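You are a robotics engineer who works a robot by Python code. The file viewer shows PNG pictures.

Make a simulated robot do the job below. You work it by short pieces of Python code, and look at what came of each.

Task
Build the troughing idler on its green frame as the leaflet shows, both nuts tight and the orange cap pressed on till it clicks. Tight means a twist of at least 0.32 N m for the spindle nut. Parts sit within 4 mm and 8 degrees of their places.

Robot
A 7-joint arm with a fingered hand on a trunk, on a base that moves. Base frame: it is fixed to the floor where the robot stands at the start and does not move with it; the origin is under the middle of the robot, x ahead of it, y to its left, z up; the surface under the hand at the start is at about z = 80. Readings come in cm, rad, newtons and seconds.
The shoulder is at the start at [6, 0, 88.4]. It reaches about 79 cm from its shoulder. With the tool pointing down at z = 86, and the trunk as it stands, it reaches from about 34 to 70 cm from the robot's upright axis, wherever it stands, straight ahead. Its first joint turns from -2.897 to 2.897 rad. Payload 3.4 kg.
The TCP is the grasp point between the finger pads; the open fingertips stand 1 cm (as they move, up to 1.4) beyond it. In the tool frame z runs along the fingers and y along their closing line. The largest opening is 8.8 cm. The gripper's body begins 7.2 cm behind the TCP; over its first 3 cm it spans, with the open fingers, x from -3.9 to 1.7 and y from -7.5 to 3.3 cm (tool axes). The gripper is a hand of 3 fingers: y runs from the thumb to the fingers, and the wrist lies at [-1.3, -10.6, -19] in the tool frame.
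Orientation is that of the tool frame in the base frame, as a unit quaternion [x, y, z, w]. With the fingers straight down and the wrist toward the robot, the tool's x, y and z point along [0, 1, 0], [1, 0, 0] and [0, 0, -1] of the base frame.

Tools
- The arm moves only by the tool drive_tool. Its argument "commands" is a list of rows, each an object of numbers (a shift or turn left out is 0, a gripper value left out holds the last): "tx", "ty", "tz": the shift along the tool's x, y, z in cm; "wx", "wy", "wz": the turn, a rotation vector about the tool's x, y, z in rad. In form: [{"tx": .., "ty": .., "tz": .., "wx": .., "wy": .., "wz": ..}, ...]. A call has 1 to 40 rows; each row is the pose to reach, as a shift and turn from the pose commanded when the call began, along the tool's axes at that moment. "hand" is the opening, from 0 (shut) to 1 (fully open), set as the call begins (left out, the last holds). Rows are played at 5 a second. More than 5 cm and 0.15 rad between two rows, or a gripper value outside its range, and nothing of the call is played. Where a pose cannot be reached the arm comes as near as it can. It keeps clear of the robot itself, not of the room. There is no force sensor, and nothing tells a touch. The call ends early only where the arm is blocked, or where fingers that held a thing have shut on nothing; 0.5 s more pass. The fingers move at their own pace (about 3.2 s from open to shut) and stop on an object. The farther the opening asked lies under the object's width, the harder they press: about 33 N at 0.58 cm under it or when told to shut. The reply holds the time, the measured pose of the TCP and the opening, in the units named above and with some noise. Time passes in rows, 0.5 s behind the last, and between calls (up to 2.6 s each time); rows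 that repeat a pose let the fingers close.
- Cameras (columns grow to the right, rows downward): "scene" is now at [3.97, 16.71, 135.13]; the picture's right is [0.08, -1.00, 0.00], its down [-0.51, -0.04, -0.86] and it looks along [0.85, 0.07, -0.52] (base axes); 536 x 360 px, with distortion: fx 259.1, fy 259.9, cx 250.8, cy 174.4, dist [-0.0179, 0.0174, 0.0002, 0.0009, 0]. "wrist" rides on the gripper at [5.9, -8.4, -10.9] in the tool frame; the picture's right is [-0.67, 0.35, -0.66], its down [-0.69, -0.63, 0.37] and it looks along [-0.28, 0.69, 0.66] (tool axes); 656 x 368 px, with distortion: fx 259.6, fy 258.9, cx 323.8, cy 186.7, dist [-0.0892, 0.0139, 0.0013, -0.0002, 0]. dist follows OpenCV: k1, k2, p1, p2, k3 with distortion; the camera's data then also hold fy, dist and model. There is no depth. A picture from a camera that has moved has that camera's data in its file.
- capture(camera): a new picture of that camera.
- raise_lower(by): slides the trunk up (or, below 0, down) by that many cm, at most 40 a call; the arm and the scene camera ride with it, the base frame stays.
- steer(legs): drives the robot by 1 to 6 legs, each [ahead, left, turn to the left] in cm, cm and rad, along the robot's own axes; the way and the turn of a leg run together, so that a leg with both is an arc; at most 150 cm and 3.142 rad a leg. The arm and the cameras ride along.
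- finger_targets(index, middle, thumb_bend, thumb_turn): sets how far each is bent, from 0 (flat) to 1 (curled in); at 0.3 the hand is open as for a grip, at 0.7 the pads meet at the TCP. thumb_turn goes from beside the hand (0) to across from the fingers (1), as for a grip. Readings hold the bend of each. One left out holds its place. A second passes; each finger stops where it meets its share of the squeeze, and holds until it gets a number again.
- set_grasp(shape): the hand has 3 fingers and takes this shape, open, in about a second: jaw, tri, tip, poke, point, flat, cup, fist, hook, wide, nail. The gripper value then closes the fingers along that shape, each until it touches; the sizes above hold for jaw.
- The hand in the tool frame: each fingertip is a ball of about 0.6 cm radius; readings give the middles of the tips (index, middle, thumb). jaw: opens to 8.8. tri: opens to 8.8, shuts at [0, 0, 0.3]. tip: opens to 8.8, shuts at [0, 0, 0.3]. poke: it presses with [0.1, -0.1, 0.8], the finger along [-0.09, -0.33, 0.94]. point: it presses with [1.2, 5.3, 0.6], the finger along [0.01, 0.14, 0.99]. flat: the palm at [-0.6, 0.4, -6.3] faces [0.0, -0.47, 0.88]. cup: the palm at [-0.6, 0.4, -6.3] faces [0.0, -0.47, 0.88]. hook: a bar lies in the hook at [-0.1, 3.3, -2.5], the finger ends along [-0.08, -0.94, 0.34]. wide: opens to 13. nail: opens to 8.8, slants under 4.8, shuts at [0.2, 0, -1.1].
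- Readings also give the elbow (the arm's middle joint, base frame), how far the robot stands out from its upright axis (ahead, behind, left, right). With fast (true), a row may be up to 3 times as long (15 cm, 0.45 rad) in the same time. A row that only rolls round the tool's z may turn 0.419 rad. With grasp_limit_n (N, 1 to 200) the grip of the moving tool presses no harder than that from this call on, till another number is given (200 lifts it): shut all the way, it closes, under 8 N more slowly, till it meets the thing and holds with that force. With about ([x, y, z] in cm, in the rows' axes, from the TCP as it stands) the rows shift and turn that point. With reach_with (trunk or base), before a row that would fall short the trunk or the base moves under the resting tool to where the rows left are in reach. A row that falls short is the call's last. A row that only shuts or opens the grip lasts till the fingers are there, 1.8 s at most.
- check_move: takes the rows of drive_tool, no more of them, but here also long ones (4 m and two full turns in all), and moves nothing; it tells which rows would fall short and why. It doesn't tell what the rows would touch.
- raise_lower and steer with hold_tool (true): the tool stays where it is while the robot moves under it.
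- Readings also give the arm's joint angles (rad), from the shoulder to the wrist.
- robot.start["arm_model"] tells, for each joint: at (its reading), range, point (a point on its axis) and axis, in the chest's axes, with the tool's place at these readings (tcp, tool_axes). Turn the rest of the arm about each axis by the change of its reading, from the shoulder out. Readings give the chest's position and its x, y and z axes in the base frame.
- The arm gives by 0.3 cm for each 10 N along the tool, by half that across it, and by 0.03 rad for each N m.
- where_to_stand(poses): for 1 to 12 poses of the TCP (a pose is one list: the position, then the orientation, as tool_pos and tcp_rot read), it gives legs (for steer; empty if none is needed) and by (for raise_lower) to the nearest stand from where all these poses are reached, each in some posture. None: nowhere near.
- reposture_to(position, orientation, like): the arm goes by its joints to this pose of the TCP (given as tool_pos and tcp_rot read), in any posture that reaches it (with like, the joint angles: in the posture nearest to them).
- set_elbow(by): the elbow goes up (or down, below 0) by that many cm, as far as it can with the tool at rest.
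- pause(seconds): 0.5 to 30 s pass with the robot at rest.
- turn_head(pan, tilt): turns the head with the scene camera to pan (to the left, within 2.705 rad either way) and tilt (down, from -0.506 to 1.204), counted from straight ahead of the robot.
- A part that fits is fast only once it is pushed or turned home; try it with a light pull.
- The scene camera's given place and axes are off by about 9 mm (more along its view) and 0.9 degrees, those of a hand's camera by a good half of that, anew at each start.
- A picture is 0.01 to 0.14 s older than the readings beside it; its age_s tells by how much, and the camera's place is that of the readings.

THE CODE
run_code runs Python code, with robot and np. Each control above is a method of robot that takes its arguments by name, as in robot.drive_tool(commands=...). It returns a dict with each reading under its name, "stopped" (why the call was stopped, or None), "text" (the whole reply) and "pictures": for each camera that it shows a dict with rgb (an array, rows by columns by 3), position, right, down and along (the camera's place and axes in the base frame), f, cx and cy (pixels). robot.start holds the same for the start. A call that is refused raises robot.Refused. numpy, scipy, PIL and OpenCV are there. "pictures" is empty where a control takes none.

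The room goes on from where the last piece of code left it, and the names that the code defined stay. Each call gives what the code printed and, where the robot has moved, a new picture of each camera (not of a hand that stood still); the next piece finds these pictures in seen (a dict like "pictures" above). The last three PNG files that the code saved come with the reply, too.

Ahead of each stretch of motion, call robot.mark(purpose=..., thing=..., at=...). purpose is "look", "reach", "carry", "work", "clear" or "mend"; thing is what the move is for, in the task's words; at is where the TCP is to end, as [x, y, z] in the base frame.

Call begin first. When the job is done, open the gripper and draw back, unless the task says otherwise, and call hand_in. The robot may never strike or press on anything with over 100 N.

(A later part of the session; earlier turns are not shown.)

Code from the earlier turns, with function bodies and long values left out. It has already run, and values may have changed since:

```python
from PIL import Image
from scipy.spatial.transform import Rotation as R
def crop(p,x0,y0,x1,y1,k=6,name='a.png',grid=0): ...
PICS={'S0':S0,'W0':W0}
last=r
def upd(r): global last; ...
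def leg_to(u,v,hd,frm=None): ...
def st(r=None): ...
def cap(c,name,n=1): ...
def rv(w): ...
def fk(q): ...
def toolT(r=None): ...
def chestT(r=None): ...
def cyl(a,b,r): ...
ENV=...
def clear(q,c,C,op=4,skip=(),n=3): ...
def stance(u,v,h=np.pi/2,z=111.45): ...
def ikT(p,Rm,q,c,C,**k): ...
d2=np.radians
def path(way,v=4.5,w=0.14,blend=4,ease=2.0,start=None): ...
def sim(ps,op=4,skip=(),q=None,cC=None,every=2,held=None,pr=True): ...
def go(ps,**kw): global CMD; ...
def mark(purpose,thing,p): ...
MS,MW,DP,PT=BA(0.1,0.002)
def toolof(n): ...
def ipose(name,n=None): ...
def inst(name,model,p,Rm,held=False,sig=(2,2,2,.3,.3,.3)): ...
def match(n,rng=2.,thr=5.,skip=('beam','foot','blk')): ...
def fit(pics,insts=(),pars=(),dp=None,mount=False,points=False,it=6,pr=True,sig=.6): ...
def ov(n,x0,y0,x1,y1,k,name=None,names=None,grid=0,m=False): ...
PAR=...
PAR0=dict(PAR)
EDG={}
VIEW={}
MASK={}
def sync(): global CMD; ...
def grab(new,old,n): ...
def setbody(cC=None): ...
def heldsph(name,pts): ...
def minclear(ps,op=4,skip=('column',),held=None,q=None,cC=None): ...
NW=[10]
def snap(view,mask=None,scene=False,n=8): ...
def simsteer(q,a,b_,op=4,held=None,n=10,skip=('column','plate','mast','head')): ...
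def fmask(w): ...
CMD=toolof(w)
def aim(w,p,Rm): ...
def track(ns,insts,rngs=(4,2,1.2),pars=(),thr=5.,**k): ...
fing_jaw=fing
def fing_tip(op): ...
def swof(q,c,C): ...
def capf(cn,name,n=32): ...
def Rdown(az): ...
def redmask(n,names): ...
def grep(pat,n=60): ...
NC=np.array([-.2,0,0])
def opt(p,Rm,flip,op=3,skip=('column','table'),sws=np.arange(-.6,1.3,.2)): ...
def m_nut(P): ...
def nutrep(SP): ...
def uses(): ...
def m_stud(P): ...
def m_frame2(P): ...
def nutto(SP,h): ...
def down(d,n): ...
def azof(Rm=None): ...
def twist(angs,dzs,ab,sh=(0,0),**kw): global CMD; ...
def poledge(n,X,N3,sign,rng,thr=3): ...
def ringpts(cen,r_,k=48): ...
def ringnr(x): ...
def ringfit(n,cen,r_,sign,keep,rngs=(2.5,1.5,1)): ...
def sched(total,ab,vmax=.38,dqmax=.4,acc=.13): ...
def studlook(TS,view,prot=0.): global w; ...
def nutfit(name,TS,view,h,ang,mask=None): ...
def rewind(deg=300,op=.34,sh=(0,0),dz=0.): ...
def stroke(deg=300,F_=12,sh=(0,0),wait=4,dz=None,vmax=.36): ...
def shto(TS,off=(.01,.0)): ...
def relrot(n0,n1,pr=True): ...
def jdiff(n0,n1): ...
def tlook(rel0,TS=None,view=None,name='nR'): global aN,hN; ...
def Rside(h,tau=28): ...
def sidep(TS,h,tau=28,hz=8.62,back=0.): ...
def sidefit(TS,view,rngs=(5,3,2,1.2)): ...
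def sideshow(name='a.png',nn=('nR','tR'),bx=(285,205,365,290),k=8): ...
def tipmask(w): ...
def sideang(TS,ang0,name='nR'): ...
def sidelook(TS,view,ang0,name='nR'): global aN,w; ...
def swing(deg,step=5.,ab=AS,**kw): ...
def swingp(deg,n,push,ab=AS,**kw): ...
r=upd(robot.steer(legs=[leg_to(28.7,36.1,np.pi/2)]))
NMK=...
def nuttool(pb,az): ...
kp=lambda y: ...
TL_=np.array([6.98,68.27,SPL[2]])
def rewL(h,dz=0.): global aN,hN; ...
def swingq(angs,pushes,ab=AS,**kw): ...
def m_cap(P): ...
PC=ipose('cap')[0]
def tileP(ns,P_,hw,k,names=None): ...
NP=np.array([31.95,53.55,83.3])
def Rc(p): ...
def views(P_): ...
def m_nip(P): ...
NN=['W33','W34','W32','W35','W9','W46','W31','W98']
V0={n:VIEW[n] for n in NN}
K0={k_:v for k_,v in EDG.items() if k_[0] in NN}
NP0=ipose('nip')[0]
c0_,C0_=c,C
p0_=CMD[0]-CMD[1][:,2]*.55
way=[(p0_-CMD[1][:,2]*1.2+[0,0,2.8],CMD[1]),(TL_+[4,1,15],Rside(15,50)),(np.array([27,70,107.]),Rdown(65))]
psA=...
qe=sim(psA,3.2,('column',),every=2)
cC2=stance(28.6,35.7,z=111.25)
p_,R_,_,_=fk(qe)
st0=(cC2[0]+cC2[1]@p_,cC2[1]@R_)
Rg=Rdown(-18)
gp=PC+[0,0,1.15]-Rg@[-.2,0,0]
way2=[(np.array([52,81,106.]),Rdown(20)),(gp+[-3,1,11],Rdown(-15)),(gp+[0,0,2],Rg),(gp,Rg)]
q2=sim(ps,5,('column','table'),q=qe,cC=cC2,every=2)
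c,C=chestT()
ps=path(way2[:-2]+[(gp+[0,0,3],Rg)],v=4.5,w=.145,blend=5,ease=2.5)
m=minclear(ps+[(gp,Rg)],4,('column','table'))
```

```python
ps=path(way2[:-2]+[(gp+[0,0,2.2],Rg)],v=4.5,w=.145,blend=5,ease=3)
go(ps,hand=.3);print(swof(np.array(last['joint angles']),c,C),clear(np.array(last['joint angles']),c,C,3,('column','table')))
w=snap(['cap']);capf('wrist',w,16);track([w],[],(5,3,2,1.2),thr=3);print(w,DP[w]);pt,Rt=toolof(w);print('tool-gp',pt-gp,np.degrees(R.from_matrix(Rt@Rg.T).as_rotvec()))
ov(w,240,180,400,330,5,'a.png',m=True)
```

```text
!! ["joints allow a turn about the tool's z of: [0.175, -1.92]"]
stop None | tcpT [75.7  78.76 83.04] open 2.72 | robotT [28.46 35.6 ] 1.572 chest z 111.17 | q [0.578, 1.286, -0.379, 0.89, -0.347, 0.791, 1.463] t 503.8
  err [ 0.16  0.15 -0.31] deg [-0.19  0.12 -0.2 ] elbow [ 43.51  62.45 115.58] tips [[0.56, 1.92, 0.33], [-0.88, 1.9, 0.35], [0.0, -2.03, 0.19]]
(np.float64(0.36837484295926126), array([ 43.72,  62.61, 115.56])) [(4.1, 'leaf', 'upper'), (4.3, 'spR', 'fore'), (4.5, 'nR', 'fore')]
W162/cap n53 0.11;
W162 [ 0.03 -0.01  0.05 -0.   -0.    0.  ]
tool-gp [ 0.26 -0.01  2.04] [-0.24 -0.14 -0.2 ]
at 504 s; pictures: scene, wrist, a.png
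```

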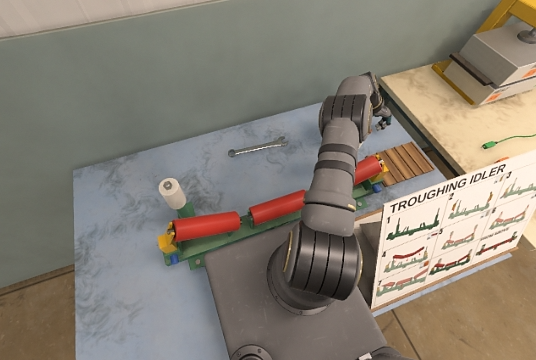

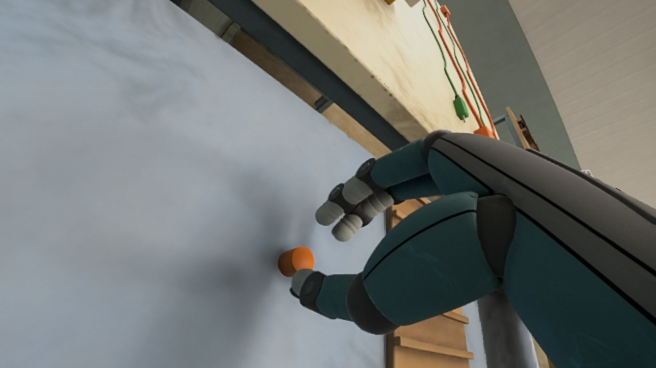

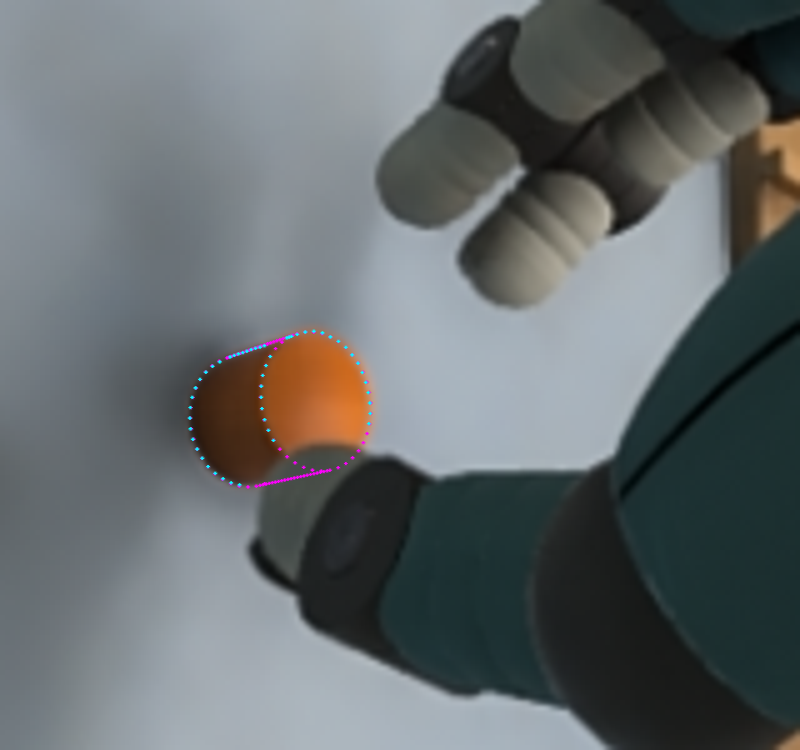

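```python
st()
print(toolT(), gp, Rg)
import inspect
```

```text
stop None | tcpT [75.7  78.76 83.04] open 2.72 | robotT [28.46 35.6 ] 1.572 chest z 111.17 | q [0.578, 1.286, -0.379, 0.89, -0.347, 0.791, 1.463] t 503.8
(array([75.7 , 78.76, 83.04]), array([[ 0.31,  0.95, -0.  ],
       [ 0.95, -0.31, -0.  ],
       [-0.  , -0.  , -1.  ]])) [75.54 78.61 81.15] [[ 0.31  0.95  0.  ]
 [ 0.95 -0.31  0.  ]
 [ 0.    0.   -1.  ]]
at 504 s; pictures: none, as the robot has not moved
```

```python
go(path([aim(w,gp,Rg)],v=.5,ease=1.5))
w=snap(['cap']);capf('wrist',w,16)
track([w],[],rngs=(5,3,2,1.2))
pt,Rt=toolof(w);print(pt-gp, Rt.T@(PC-pt), np.degrees(rv(Rt@Rg.T)) if False else '')
Image.fromarray(tileP([w],PC+[0,0,1],45,6,['cap'])).save('a.png')
```

```text
!! ["joints allow a turn about the tool's z of: [0.175, -1.92]"]
stop None | tcpT [75.33 78.54 81.07] open 2.72 | robotT [28.46 35.6 ] 1.572 chest z 111.17 | q [0.574, 1.319, -0.38, 0.899, -0.346, 0.75, 1.484] t 506.3
  err [ 0.05 -0.08 -0.24] deg [ 0.17  0.28 -0.04] elbow [ 43.77  62.72 114.89] tips [[0.56, 1.92, 0.33], [-0.88, 1.9, 0.35], [0.0, -2.03, 0.19]]
W163/cap n66 0.24;
[-0.2   0.    0.03] [-0.14  0.19  1.18]
at 506 s; pictures: scene, wrist, a.png
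```

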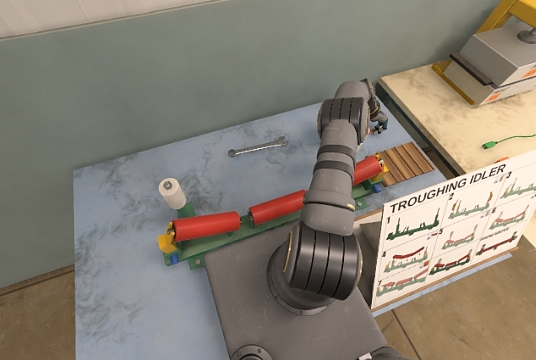

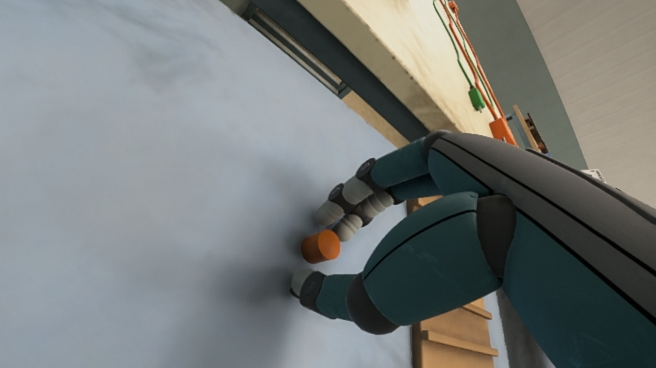

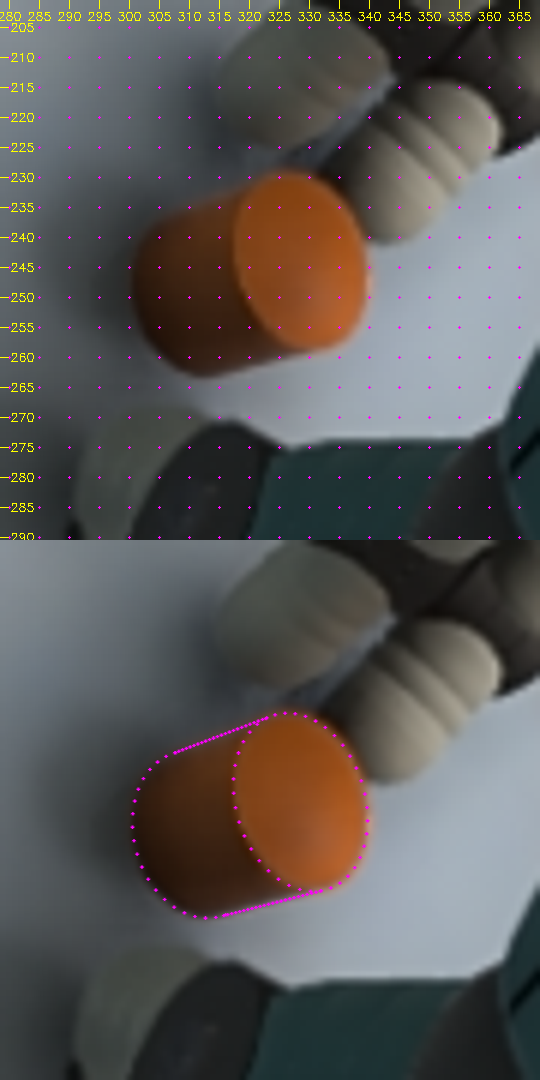

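```python
p_,R_=aim(w,gp,Rg)
ps=[(p_,R_)]*8
go(ps,hand=0,grasp_limit_n=10)
inst('cap1','cap',*ipose('cap'),sig=(.3,.3,.01,.02,.02,.001))
w0=w;w=snap(['cap1']);capf('wrist',w,16)
Image.fromarray(tileP([w],PC+[0,0,1],45,8,['cap'])).save('a.png')
```

```text
!! ["joints allow a turn about the tool's z of: [0.175, -1.92]"]
stop None | tcpT [75.52 78.66 81.1 ] open 0.65 | robotT [28.46 35.6 ] 1.572 chest z 111.17 | q [0.576, 1.337, -0.384, 0.869, -0.347, 0.768, 1.482] t 508.0
  err [ 0.05  0.04 -0.17] deg [-0.12 -0.01  0.34] elbow [ 43.67  62.61 114.33] tips [[0.56, 0.64, 0.32], [-0.88, 0.86, 0.21], [0.04, -1.17, 0.21]]
at 508 s; pictures: scene, wrist, a.png
```

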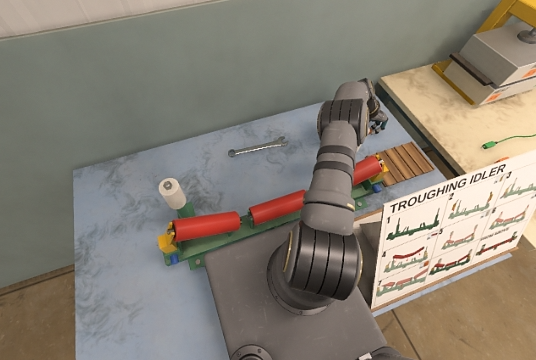

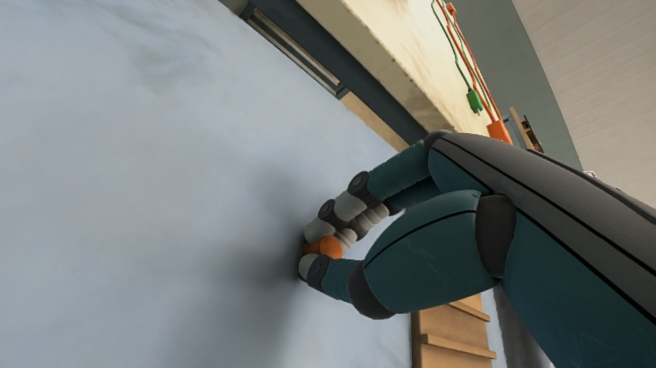

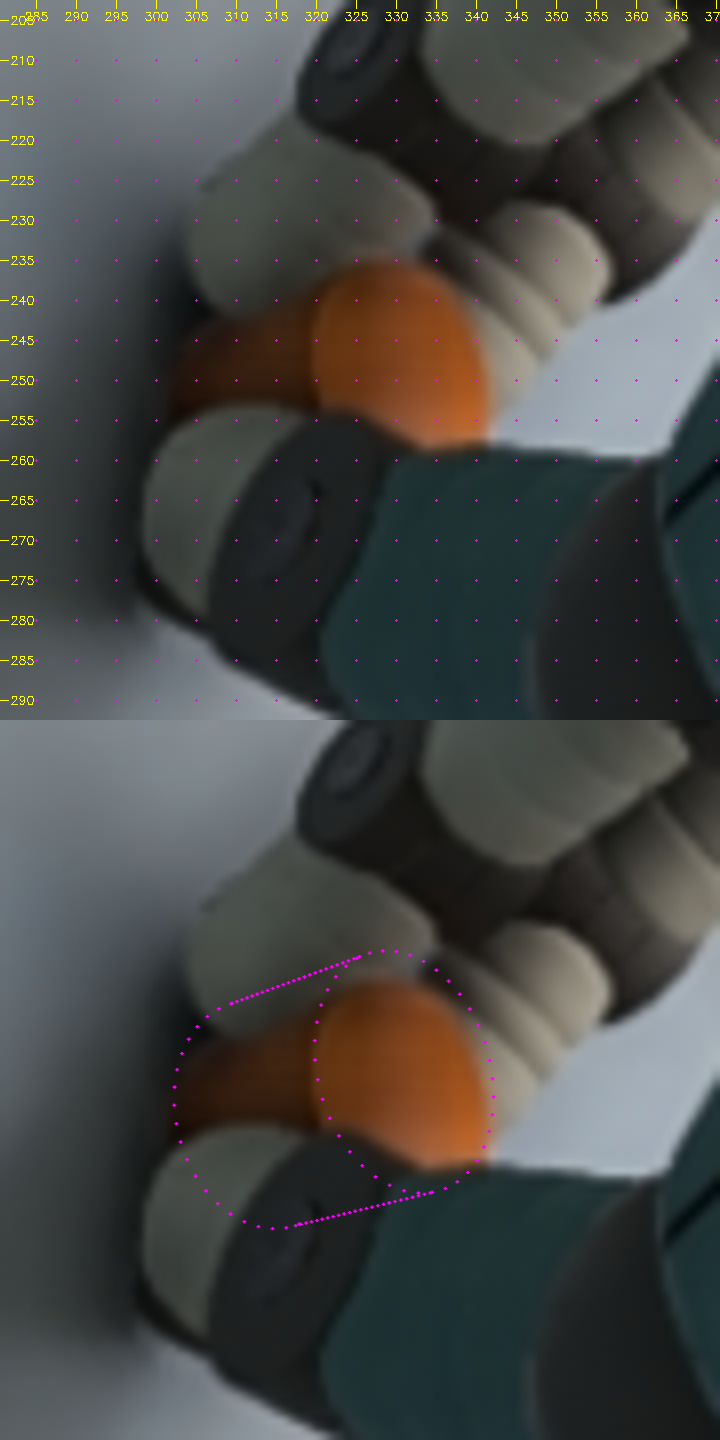

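```python
w1=w;w=snap(['cap1']);capf('wrist',w,24)
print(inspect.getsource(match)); print(NMK)
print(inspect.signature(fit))
Image.fromarray(np.hstack([crop(PICS[n],290,215,360,285,10,None,5) for n in (w1,w)])).save('a.png')
print(DP.get(w0),DP.get(w1),DP.get(w))
```

```text
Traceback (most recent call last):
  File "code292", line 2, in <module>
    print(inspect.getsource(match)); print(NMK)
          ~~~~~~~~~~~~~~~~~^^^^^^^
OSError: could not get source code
at 508 s; pictures: none, as the robot has not moved
```

```python
print(NMK)
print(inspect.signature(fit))
Image.fromarray(np.hstack([crop(PICS[n],290,215,360,285,10,None,5) for n in (w1,w)])).save('a.png')
print(DP.get(w0),DP.get(w1),DP.get(w))
grep("MODELS\\['cap'\\]|def capm|'cap'\\]=")
```

```text
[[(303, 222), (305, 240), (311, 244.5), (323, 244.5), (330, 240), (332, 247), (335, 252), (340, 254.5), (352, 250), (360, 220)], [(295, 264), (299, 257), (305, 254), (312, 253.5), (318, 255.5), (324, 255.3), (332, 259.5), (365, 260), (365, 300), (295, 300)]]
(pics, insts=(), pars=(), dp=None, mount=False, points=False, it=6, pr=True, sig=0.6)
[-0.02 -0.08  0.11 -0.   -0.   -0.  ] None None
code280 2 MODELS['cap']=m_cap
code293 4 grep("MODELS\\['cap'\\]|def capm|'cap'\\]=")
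at 508 s; pictures: a.png
```

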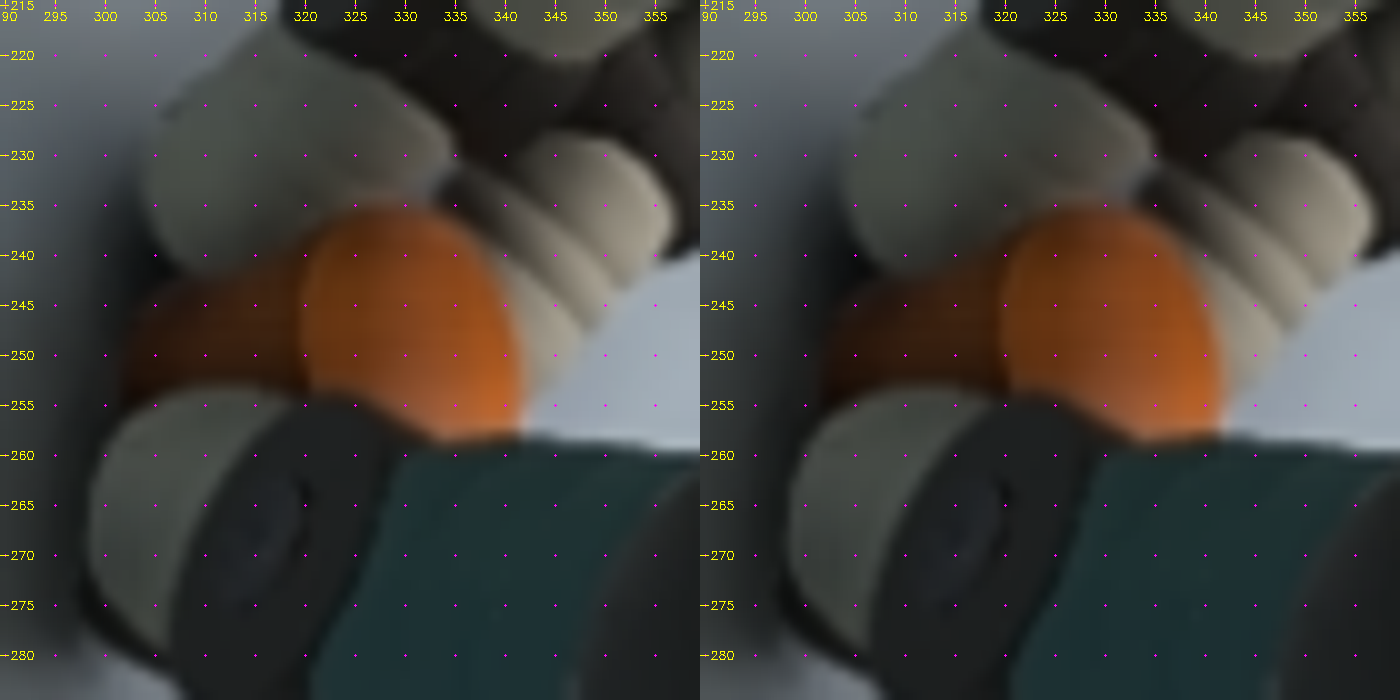

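```python
CMK=[[(295, 264), (298, 256), (304, 252.5), (312, 251.5), (318, 252.5), (325, 252.8), (333, 257.3), (365, 257), (365, 300), (295, 300)],
     [(303,225),(305,241),(311,244),(318,241),(322,236),(320,225)]]
MASK[w]=CMK;DP[w]=np.array(DP[w0])
inst('cap1','cap',*ipose('cap'),sig=(.3,.3,.005,.004,.004,.001))
for rng in (5,3,2,1.2):
    match(w,rng,2);fit([w],['cap1'],dp=[],pr=rng==1.2)
print(ipose('cap1'),DP[w])
grab('c_0','cap1',w);b='c_0';print(ipose(b))
Image.fromarray(ov(w,290,215,360,285,10,m=True)).save('a.png')
```

```text
W165/cap1 n25 0.24;
cap1 [75.35 78.23 80.  ] rot [ 0.04 -0.    0.  ] sd [0.02 0.01 0.   0.22 0.23 0.06]
(array([75.35, 78.23, 80.  ]), array([[ 1., -0., -0.],
       [ 0.,  1., -0.],
       [ 0.,  0.,  1.]])) [-0.02 -0.08  0.11 -0.   -0.   -0.  ]
(array([-0.31, -0.06,  1.09]), array([[ 0.31,  0.95, -0.01],
       [ 0.95, -0.31,  0.01],
       [ 0.  , -0.01, -1.  ]]))
at 508 s; pictures: a.png
```

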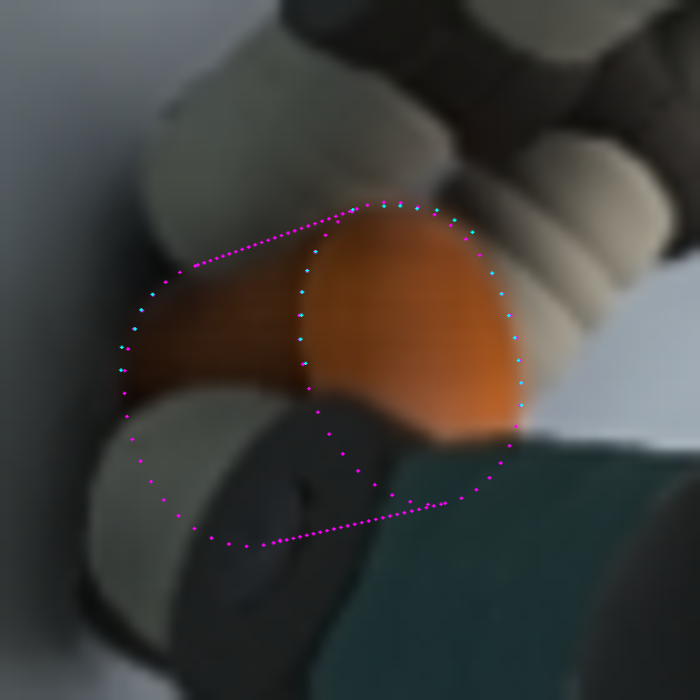

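```python
ST=(18,7)
c,C=chestT();hs=heldsph(b,[[0,0,.75,1.]])
Rn=Rdown(0)
pn=NP0+[0,0,0];pn[2]=97.
pcar=pn+np.array([c[0]-ST[0],c[1]-ST[1],0])
print(pcar)
ps=path([(CMD[0]+[0,0,8],CMD[1]),(np.array([62,83,99.]),Rdown(-10)),(pcar,Rn)],v=3.5,blend=5,ease=3)
print(len(ps));q1=sim(ps,op=1.5,skip=('column',),held=hs,every=2)
print(simsteer(q1,c[:2],ST,op=1.5,held=hs))
cC=stance(*ST,z=c[2]);setbody(cC)
p2=np.array([NP0[0],NP0[1],83.9])
ps2=path([(p2,Rn)],start=(pn,Rn));q2=sim(ps2,op=1.5,skip=('column','nip'),q=q1,cC=cC,held=hs)
setbody()
```

```text
[42.57 82.46 97.  ]
15
0 [75.48 78.62 82.39] [ 0.57  1.28 -0.39  0.93 -0.35  0.76  1.48] e0.0 dq0.06 [(1.5, 'table', 'tip'), (4.0, 'spR', 'fore')] (1.0, 'table')
2 [74.87 78.82 87.88] [ 0.54  1.13 -0.39  1.03 -0.35  0.8   1.43] e0.0 dq0.10 [(4.8, 'leaf', 'upper'), (7.0, 'table', 'tip')] (6.5, 'table')
4 [70.67 80.18 92.74] [ 0.42  0.94 -0.4   1.21 -0.38  0.82  1.44] e0.0 dq0.10 [(6.4, 'leaf', 'upper'), (7.9, 'wall', 'cam')] (11.4, 'table')
6 [65.42 81.88 96.52] [ 0.29  0.78 -0.42  1.35 -0.42  0.86  1.47] e0.0 dq0.07 [(6.6, 'wall', 'cam'), (7.3, 'leaf', 'upper')] (12.5, 'wR')
8 [59.21 82.85 98.55] [ 0.13  0.64 -0.43  1.51 -0.47  0.88  1.54] e0.0 dq0.09 [(6.1, 'wall', 'cam'), (7.6, 'leaf', 'sh')] (11.2, 'wR')
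10 [52.55 82.74 98.03] [-0.04  0.54 -0.44  1.69 -0.54  0.86  1.67] e0.0 dq0.08 [(6.7, 'wall', 'cam'), (7.6, 'leaf', 'sh')] (11.6, 'wR')
12 [45.9  82.55 97.34] [-0.19  0.47 -0.43  1.82 -0.6   0.88  1.81] e0.0 dq0.08 [(7.4, 'wall', 'cam'), (7.6, 'leaf', 'sh')] (14.7, 'wR')
14 [42.57 82.46 97.  ] [-0.26  0.45 -0.41  1.86 -0.62  0.9   1.87] e0.0 dq0.02 [(7.6, 'leaf', 'sh'), (7.7, 'wall', 'cam')] (15.6, 'wall')
((5.4, 'rC', 'tip', np.float64(0.8)), (5.0, 'rC', np.float64(0.8)))
0 [31.98 53.78 94.82] [-0.26  0.5  -0.41  1.87 -0.62  0.84  1.91] e0.0 dq0.05 [(5.0, 'rC', 'tip'), (8.0, 'forkR', 'fing')] (5.2, 'rC')
2 [31.98 53.78 86.08] [-0.26  0.75 -0.4   1.85 -0.64  0.66  2.06] e0.0 dq0.13 [(1.6, 'rC', 'fing'), (3.1, 'beam', 'tip')] (3.3, 'beam')
3 [31.98 53.78 83.9 ] [-0.26  0.81 -0.4   1.83 -0.64  0.63  2.09] e0.0 dq0.07 [(1.4, 'rC', 'fing'), (1.9, 'beam', 'tip')] (2.3, 'beam')
at 508 s; pictures: none, as the robot has not moved
```

```python
cC=stance(*ST,z=c[2]);setbody(cC);ph,Rh=ipose(b)
for az in (-10,0,5,10,15,20,30):
    Rm=Rdown(az);p=np.array([NP0[0],NP0[1],82.8])-Rm@ph
    q_,e=ikT(p,Rm,q2,*cC);camp=p+Rm@[5.9,-8.4,-10.9]
    d=(np.array([53.78,82.8])-camp[1:]);d/=np.linalg.norm(d);r_=np.array([59.74,88.46])-camp[1:]
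    print(az,q_,clear(q_,*cC,1.5,('column','nip'),3),clear(q_,*cC,3,('column','nip'),1),'view gap',round(abs(r_[0]*d[1]-r_[1]*d[0])-2.5,2))
setbody()
```

```text
-10 [-0.22  0.86 -0.37  1.72 -0.54  0.77  2.13] [(1.0, 'rC', 'hand6'), (1.9, 'beam', 'tip'), (2.4, 'forkL', 'cam')] [(1.0, 'rC', 'hand6')] view gap -0.48
0 [-0.25  0.82 -0.4   1.81 -0.64  0.63  2.09] [(1.1, 'rC', 'fing'), (1.6, 'beam', 'tip'), (2.2, 'rL', 'cam')] [(1.1, 'rC', 'fing')] view gap 0.19
5 [-0.27  0.8  -0.41  1.86 -0.7   0.56  2.07] [(0.9, 'rC', 'fing'), (1.5, 'beam', 'tip'), (2.0, 'rL', 'cam')] [(0.8, 'rC', 'fing')] view gap 0.58
10 [-0.29  0.79 -0.44  1.9  -0.75  0.49  2.06] [(0.6, 'rC', 'fing'), (1.4, 'beam', 'tip'), (1.9, 'rL', 'cam')] [(0.6, 'rC', 'fing')] view gap 1.0
15 [-0.31  0.78 -0.47  1.94 -0.82  0.42  2.05] [(0.4, 'rC', 'fing'), (1.3, 'beam', 'tip'), (1.9, 'rL', 'cam')] [(0.4, 'rC', 'fing')] view gap 1.45
20 [-0.34  0.77 -0.5   1.97 -0.88  0.34  2.05] [(0.2, 'rC', 'fing'), (1.2, 'beam', 'tip'), (2.2, 'rL', 'cam')] [(0.1, 'rC', 'fing')] view gap 1.92
30 [-0.42  0.79 -0.62  2.04 -1.03  0.16  2.07] [(-0.1, 'rC', 'fing'), (1.1, 'beam', 'tip'), (3.0, 'rL', 'cam')] [(-0.2, 'rC', 'fing')] view gap 2.86
at 508 s; pictures: none, as the robot has not moved
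```

```python
Rn=Rdown(2)
pfin=np.array([NP0[0],NP0[1],82.8])-Rn@ph
mark('carry','orange cap',pfin)
c,C=chestT()
pn=np.array([pfin[0],pfin[1],97.]);pcar=pn+np.array([c[0]-ST[0],c[1]-ST[1],0])
ps=path([(CMD[0]+[0,0,8],CMD[1]),(np.array([62,83,99.]),Rdown(-10)),(pcar,Rn)],v=3.2,blend=5,ease=3)
print(minclear(ps,1.5,held=hs))
go(ps)
wl=snap([b],mask=CMK);capf('wrist',wl,16)
Image.fromarray(np.hstack([ov(n,290,215,360,285,8,names=[b]) for n in (w,wl)])).save('a.png')
```

```text
{'arm': (1.4, 'table', 'tip', 0), 'held': (1.0, 'table', 0), 'e': np.float64(0.0), 'dq': np.float64(0.09), 'q': array([-0.26,  0.45, -0.4 ,  1.86, -0.63,  0.87,  1.85])}
!! ["joints allow a turn about the tool's z of: [2.094, -0.873]"]
stop None | tcpT [42.52 82.77 97.  ] open 0.61 | robotT [28.46 35.6 ] 1.572 chest z 111.3 | q [-0.243, 0.454, -0.396, 1.852, -0.625, 0.869, 1.841] t 511.8
  err [-0.1 -0.   0. ] deg [-0.02  0.26  0.05] elbow [ 26.13  55.85 133.34] tips [[0.38, 0.62, 0.4], [-0.88, 0.86, 0.21], [0.04, -1.17, 0.21]]
at 512 s; pictures: scene, wrist, a.png
```

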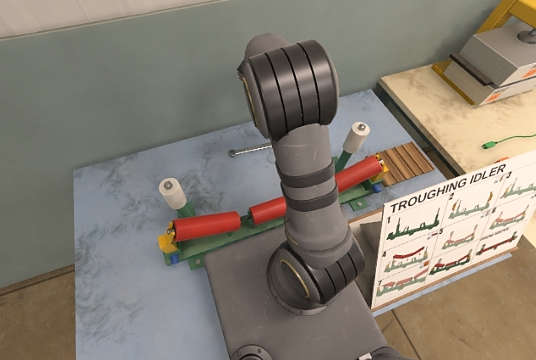

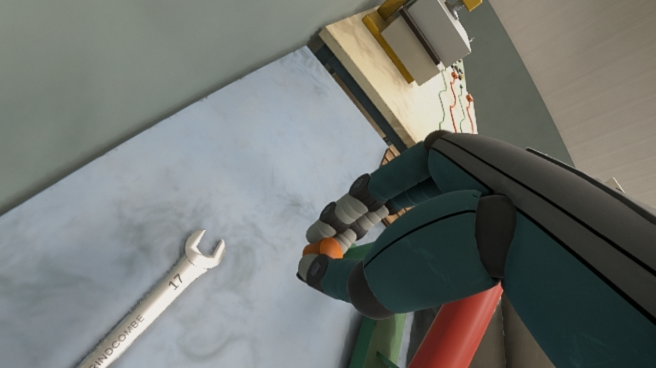

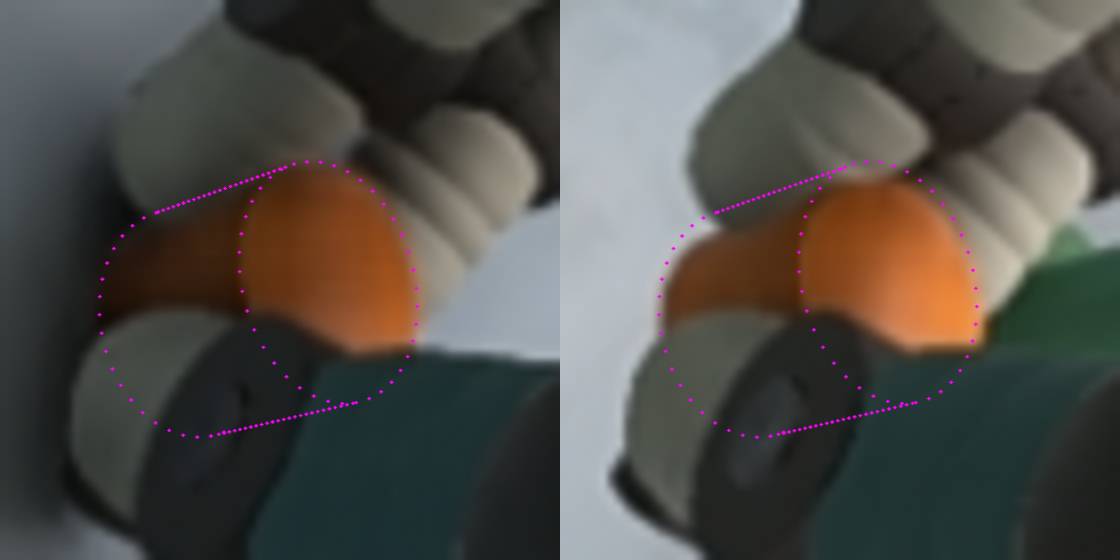

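```python
CMK=[[(295, 264), (297, 256), (303, 252.5), (312, 251.5), (318, 252.5), (325, 252.5), (333, 257.3), (365, 257), (365, 300), (295, 300)],
     [(303,225),(306,241),(311,245.5),(318,243),(322,238),(320,225)]]
def caplook(view=(),mask=None,sig=(.15,.15,.03,.04,.04,.001),rngs=(3,2,1.2),bx=(280,215,360,290),k=8,extra=()):
    global b,w
    old=b;b='c_%d'%(NW[0]+1);inst(b,'cap',*ipose(old),True,sig=sig)
    w=snap([b]+list(view));capf('wrist',w,24);keep={}
    if len(view):
        MASK[w]=fmask(w)+redmask(w,['rR','rC','rL'])+list(extra)
        for rng in (5,)+tuple(rngs):
            match(w,rng,3);EDG.pop((w,b),None);fit([w],[],pr=False)
        keep={k_:v for k_,v in EDG.items() if k_[0]==w}
    MASK[w]=mask or CMK
    for rng in rngs:
        match(w,rng,2)
        for k_ in [k_ for k_ in EDG if k_[0]==w and k_[1]!=b]: EDG.pop(k_)
        EDG.update(keep);fit([w],[b],pr=rng==rngs[-1])
    ph,Rh=ipose(b);print('in hand',ph,'axis',Rh[:,2].round(3),'DP',DP[w][:3],np.degrees(DP[w][3:]))
    Image.fromarray(np.hstack([crop(PICS[w],*bx,k,None,10),ov(w,*bx,k,m=True)])).save('a.png')
caplook(rngs=(4,3,2,1.2))
print(np.abs(PICS[w]['rgb'][225:265,300:350].astype(float)-PICS[wl]['rgb'][225:265,300:350]).mean())
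```

```text
W167/c_167 n22 0.19;
c_167 [-0.38 -0.14  1.09] rot [-0.29 -0.62 -0.  ] sd [0.02 0.04 0.03 1.56 0.82 0.06]
in hand [-0.38 -0.14  1.09] axis [ 0.01  0.   -1.  ] DP [0. 0. 0.] [-0.  0. -0.]
2.698166666666667
at 512 s; pictures: a.png
```

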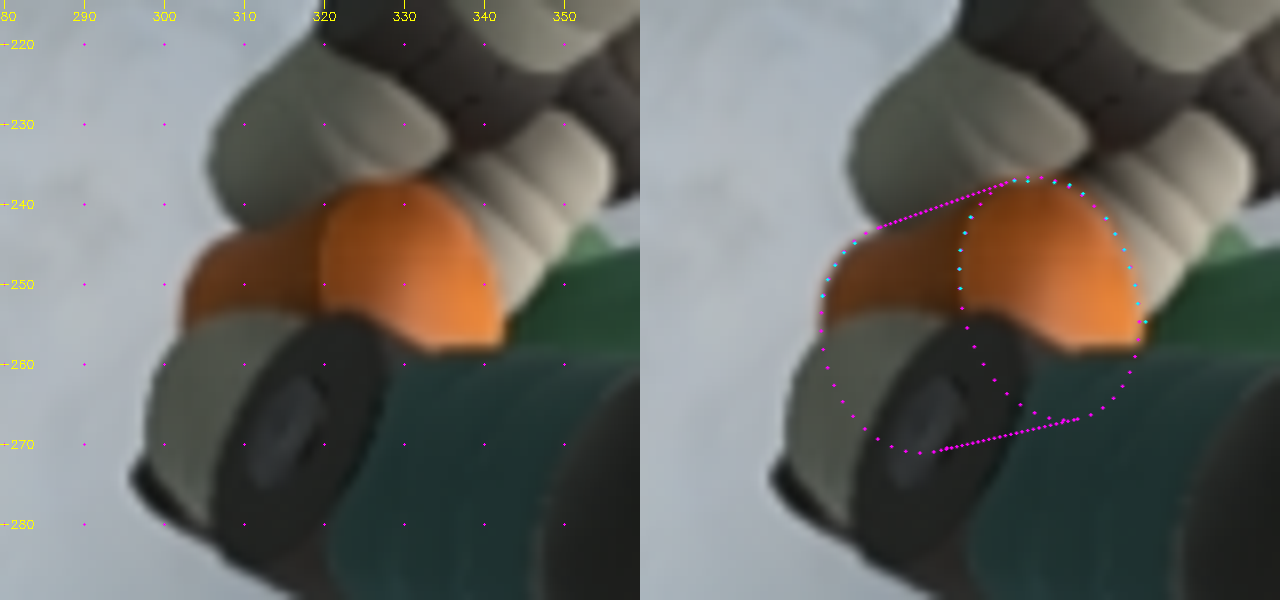

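```python
wa=w;caplook()
print(np.abs(PICS[w]['rgb'][225:265,300:350].astype(float)-PICS[wa]['rgb'][225:265,300:350]).mean())
r=robot.capture(camera='wrist');print(r['fingertips'],r['text'][:900])
Image.fromarray(np.hstack([crop(PICS[n],295,220,355,280,8,None,5) for n in (wl,wa,w)])).save('a.png')
```

```text
W168/c_168 n23 0.19;
c_168 [-0.38 -0.15  1.09] rot [ 0.23 -0.25  0.  ] sd [0.02 0.04 0.03 1.48 0.77 0.06]
in hand [-0.38 -0.15  1.09] axis [ 0.01  0.01 -1.  ] DP [0. 0. 0.] [-0. -0. -0.]
0.4666666666666667
Traceback (most recent call last):
  File "code300", line 3, in <module>
    r=robot.capture(camera='wrist');print(r['fingertips'],r['text'][:900])
                                          ~^^^^^^^^^^^^^^
KeyError: 'fingertips'
at 512 s; pictures: a.png
```

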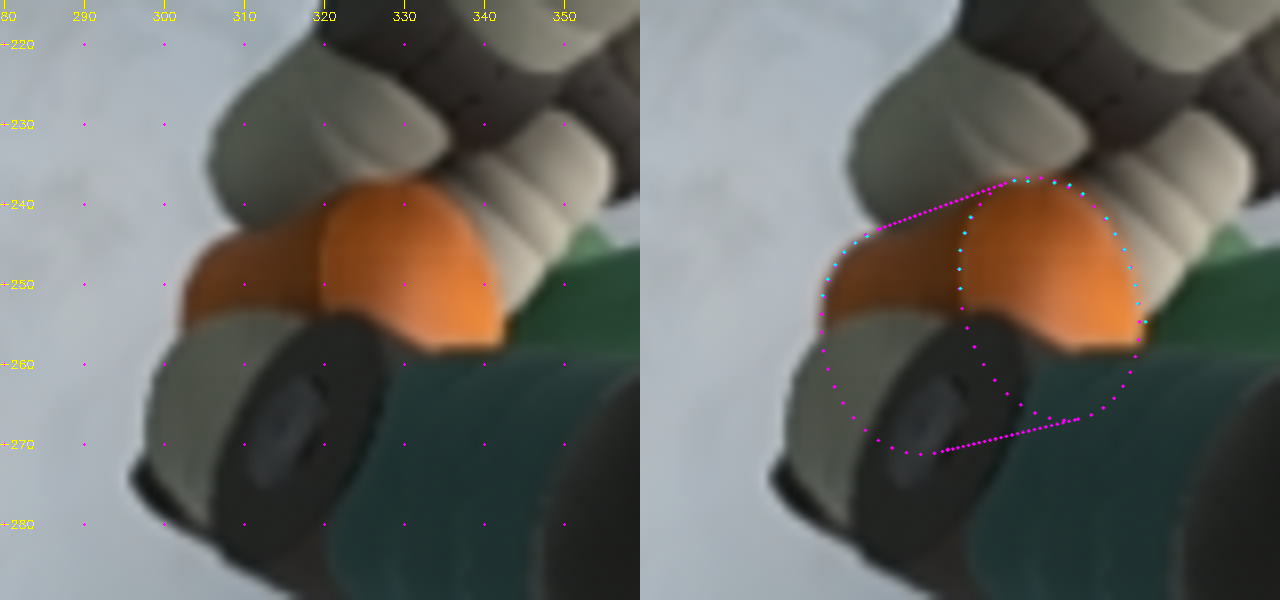

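```python
print(leg_to(*ST,np.pi/2))
upd(robot.steer(legs=[leg_to(*ST,np.pi/2)]));st();sync();setbody();c,C=chestT();print(last['fingertips'])
w=snap([b,'nip','frame'],scene=True);capf('wrist',w,16)
Image.fromarray(ov(w,0,0,656,368,2,names=[b,'nip','frame','rC'])).save('a.png')
Image.fromarray(ov(w,280,215,360,290,8,names=[b])).save('b.png')
```

```text
[-28.591006803820424, 10.478722129875008, -0.0012419590427219518]
stop None | tcpT [32.13 53.86 96.86] open 0.67 | robotT [17.98  6.44] 1.572 chest z 111.23 | q [-0.244, 0.454, -0.396, 1.854, -0.625, 0.869, 1.843] t 514.0
[[0.57, 0.62, 0.23], [-0.88, 0.86, 0.21], [0.02, -1.03, 0.16]]
at 514 s; pictures: scene, wrist, a.png, b.png
```

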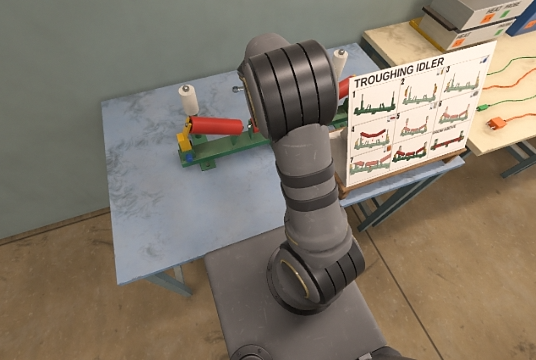

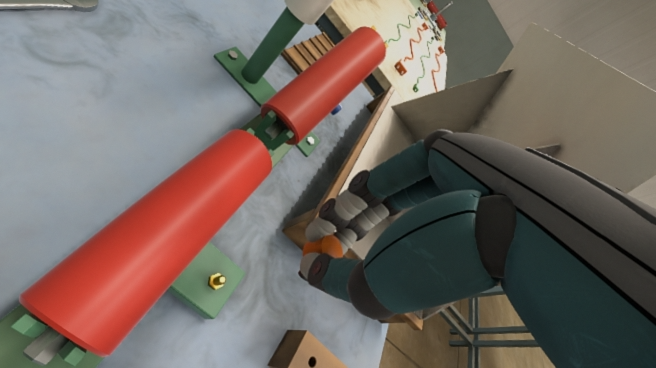

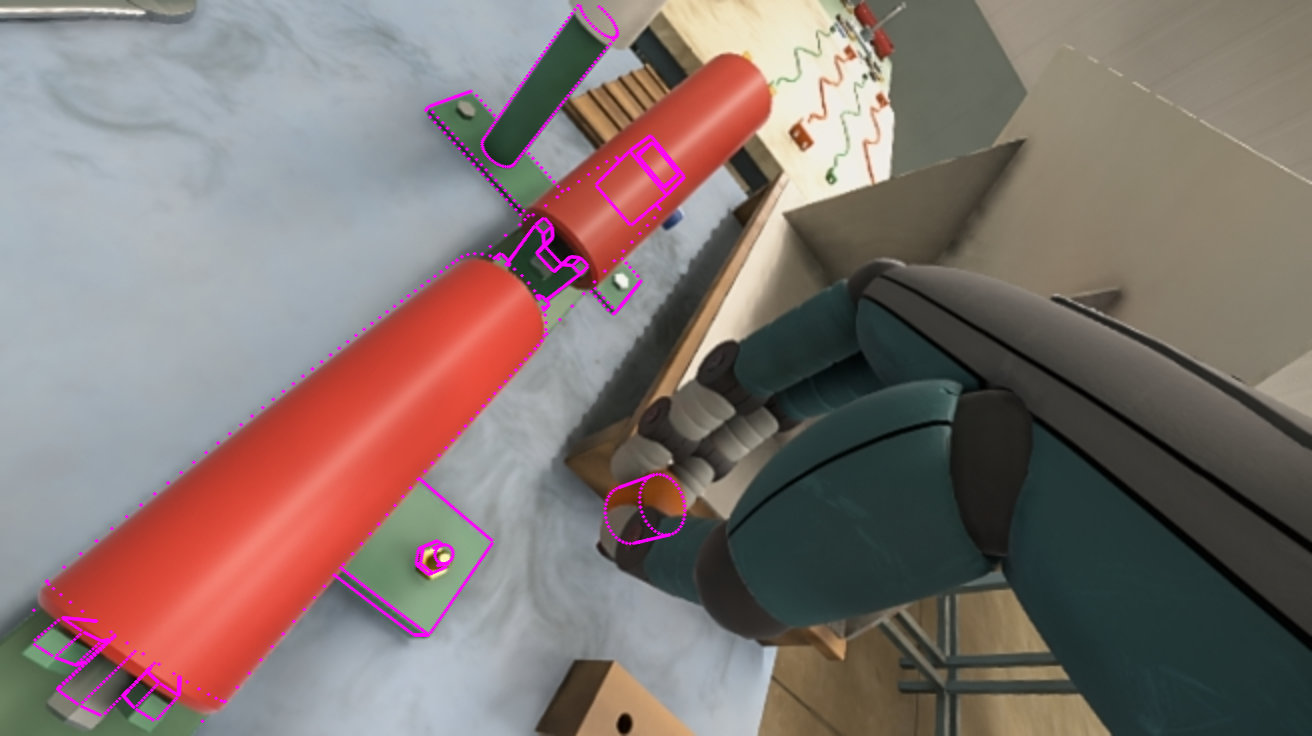

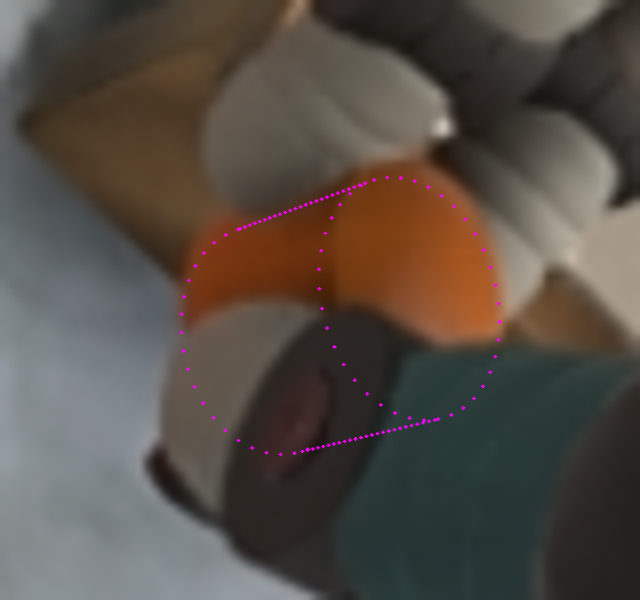

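```python
CMK=[[(295, 264), (297, 256), (303, 252.5), (312, 250.5), (318, 251), (325, 251.5), (333, 256.3), (365, 257), (365, 300), (295, 300)],
     [(303,225),(306,239),(311,243),(318,241),(322,236),(320,225)]]
caplook(view=['nip','frame'],rngs=(4,3,2,1.2))
Image.fromarray(ov(w,140,220,280,330,8,m=True)).save('b.png')
print(ipose(b,w)[0]-NP0)
```

```text
W170/c_170 n27 0.30; W170/nip n40 0.32; W170/frame n220 0.16;
c_170 [-0.31 -0.03  1.09] rot [1.3 2.8 0. ] sd [0.03 0.04 0.03 1.4  0.88 0.06]
in hand [-0.31 -0.03  1.09] axis [-0.04  0.03 -1.  ] DP [ 0.2   0.04 -0.12] [ 0.03 -0.04  0.12]
[ 0.21 -0.29 13.69]
at 514 s; pictures: a.png, b.png
```

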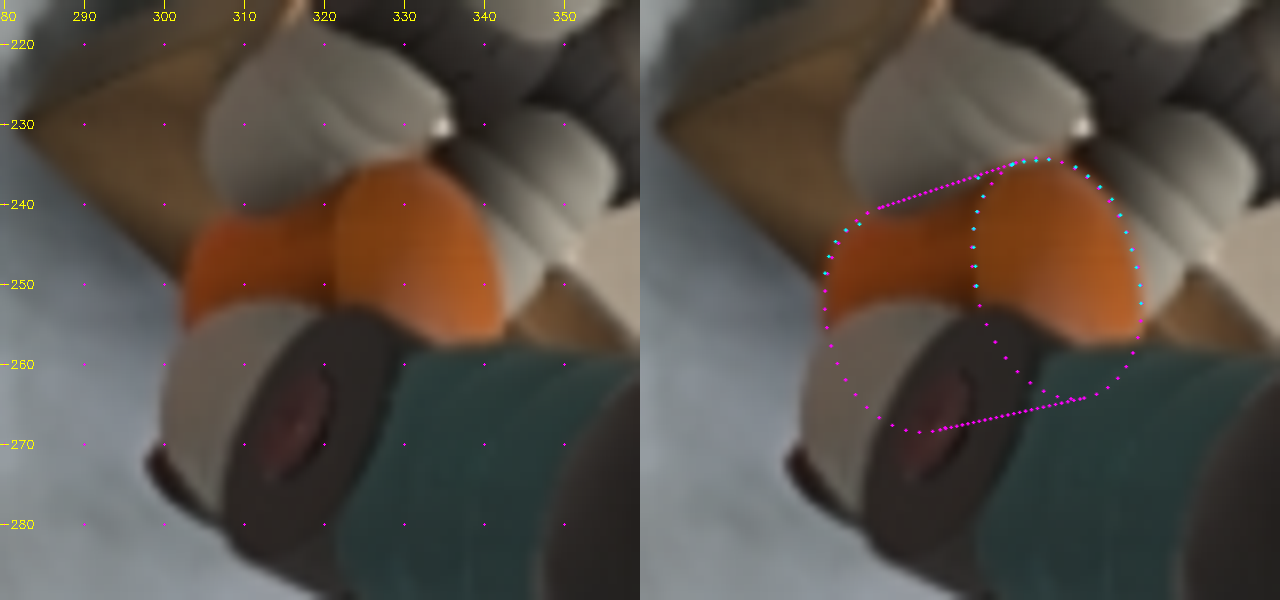

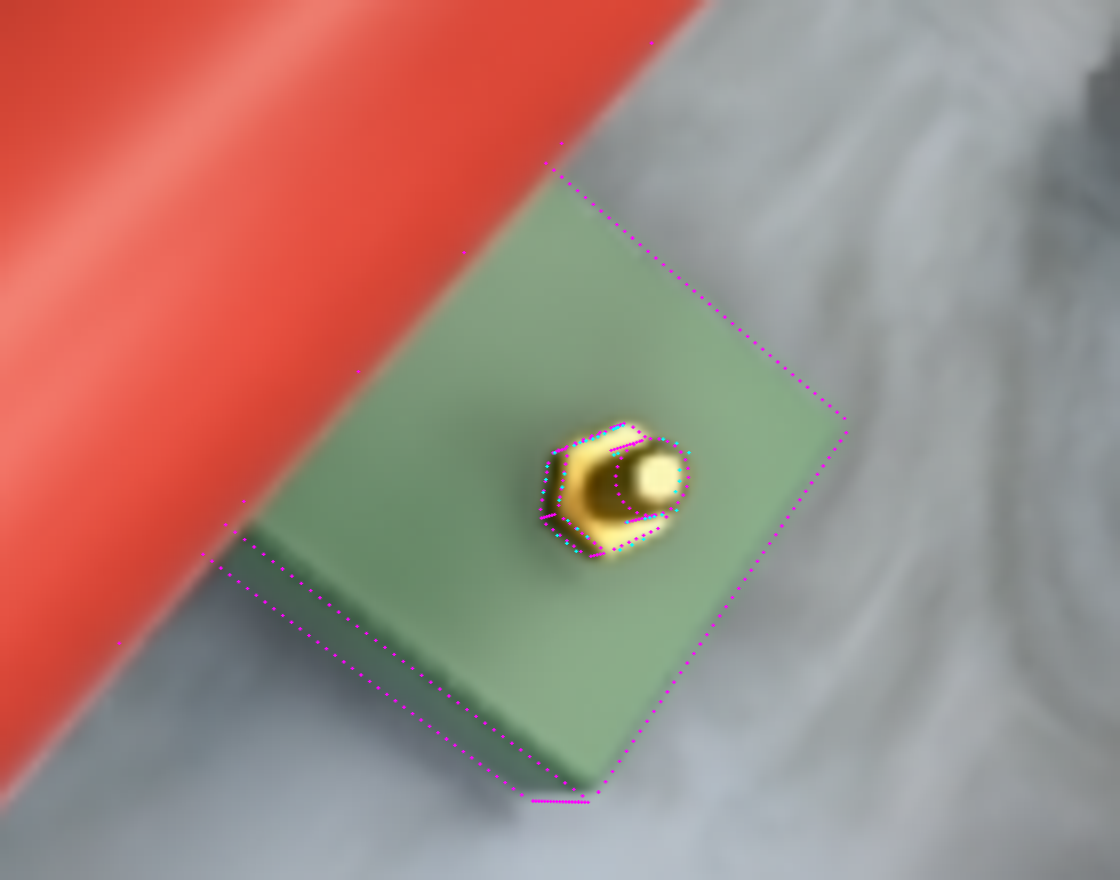

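```python
def capto(z):
    p,Rm=ipose(b,w);return np.array([NP0[0],NP0[1],z])+(CMD[0]-p),CMD[1]
ps=path([capto(84.9)],v=2.5,ease=3)
print(len(ps),minclear(ps,1.5,skip=('column','nip'),held=hs))
go(ps)
dpp=np.array(DP[w])
caplook(view=['nip','frame'],rngs=(3,2,1.2),bx=(260,215,360,290),k=7)
print(ipose(b,w)[0]-NP0)
Image.fromarray(ov(w,0,0,656,368,2,m=True)).save('b.png')
```

```text
7 {'arm': (1.1, 'rC', 'fing', 5), 'held': (2.5, 'rC', 4), 'e': np.float64(0.0), 'dq': np.float64(0.06), 'q': array([-0.25,  0.76, -0.39,  1.83, -0.65,  0.65,  2.04])}
!! ["joints allow a turn about the tool's z of: [1.92, -6.283]"]
stop None | tcpT [31.86 54.18 86.01] open 0.62 | robotT [17.99  6.46] 1.572 chest z 111.23 | q [-0.253, 0.759, -0.403, 1.829, -0.637, 0.646, 2.025] t 515.8
  err [-0.06  0.03  0.09] deg [ 0. -0.  0.] elbow [ 14.24  32.44 128.01] tips [[0.59, 0.59, 0.4], [-0.97, 0.74, 0.29], [0.02, -1.03, 0.16]]
W171/c_171 n26 0.15; W171/nip n54 0.10; W171/frame n40 0.10;
c_171 [-0.33 -0.04  1.09] rot [-0.14 -2.25 -0.  ] sd [0.02 0.04 0.03 1.39 0.79 0.06]
in hand [-0.33 -0.04  1.09] axis [-0.    0.03 -1.  ] DP [ 0.03 -0.06 -0.08] [-0.06  0.09 -0.04]
[-0.05  0.03  2.8 ]
at 516 s; pictures: scene, wrist, a.png, b.png
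```

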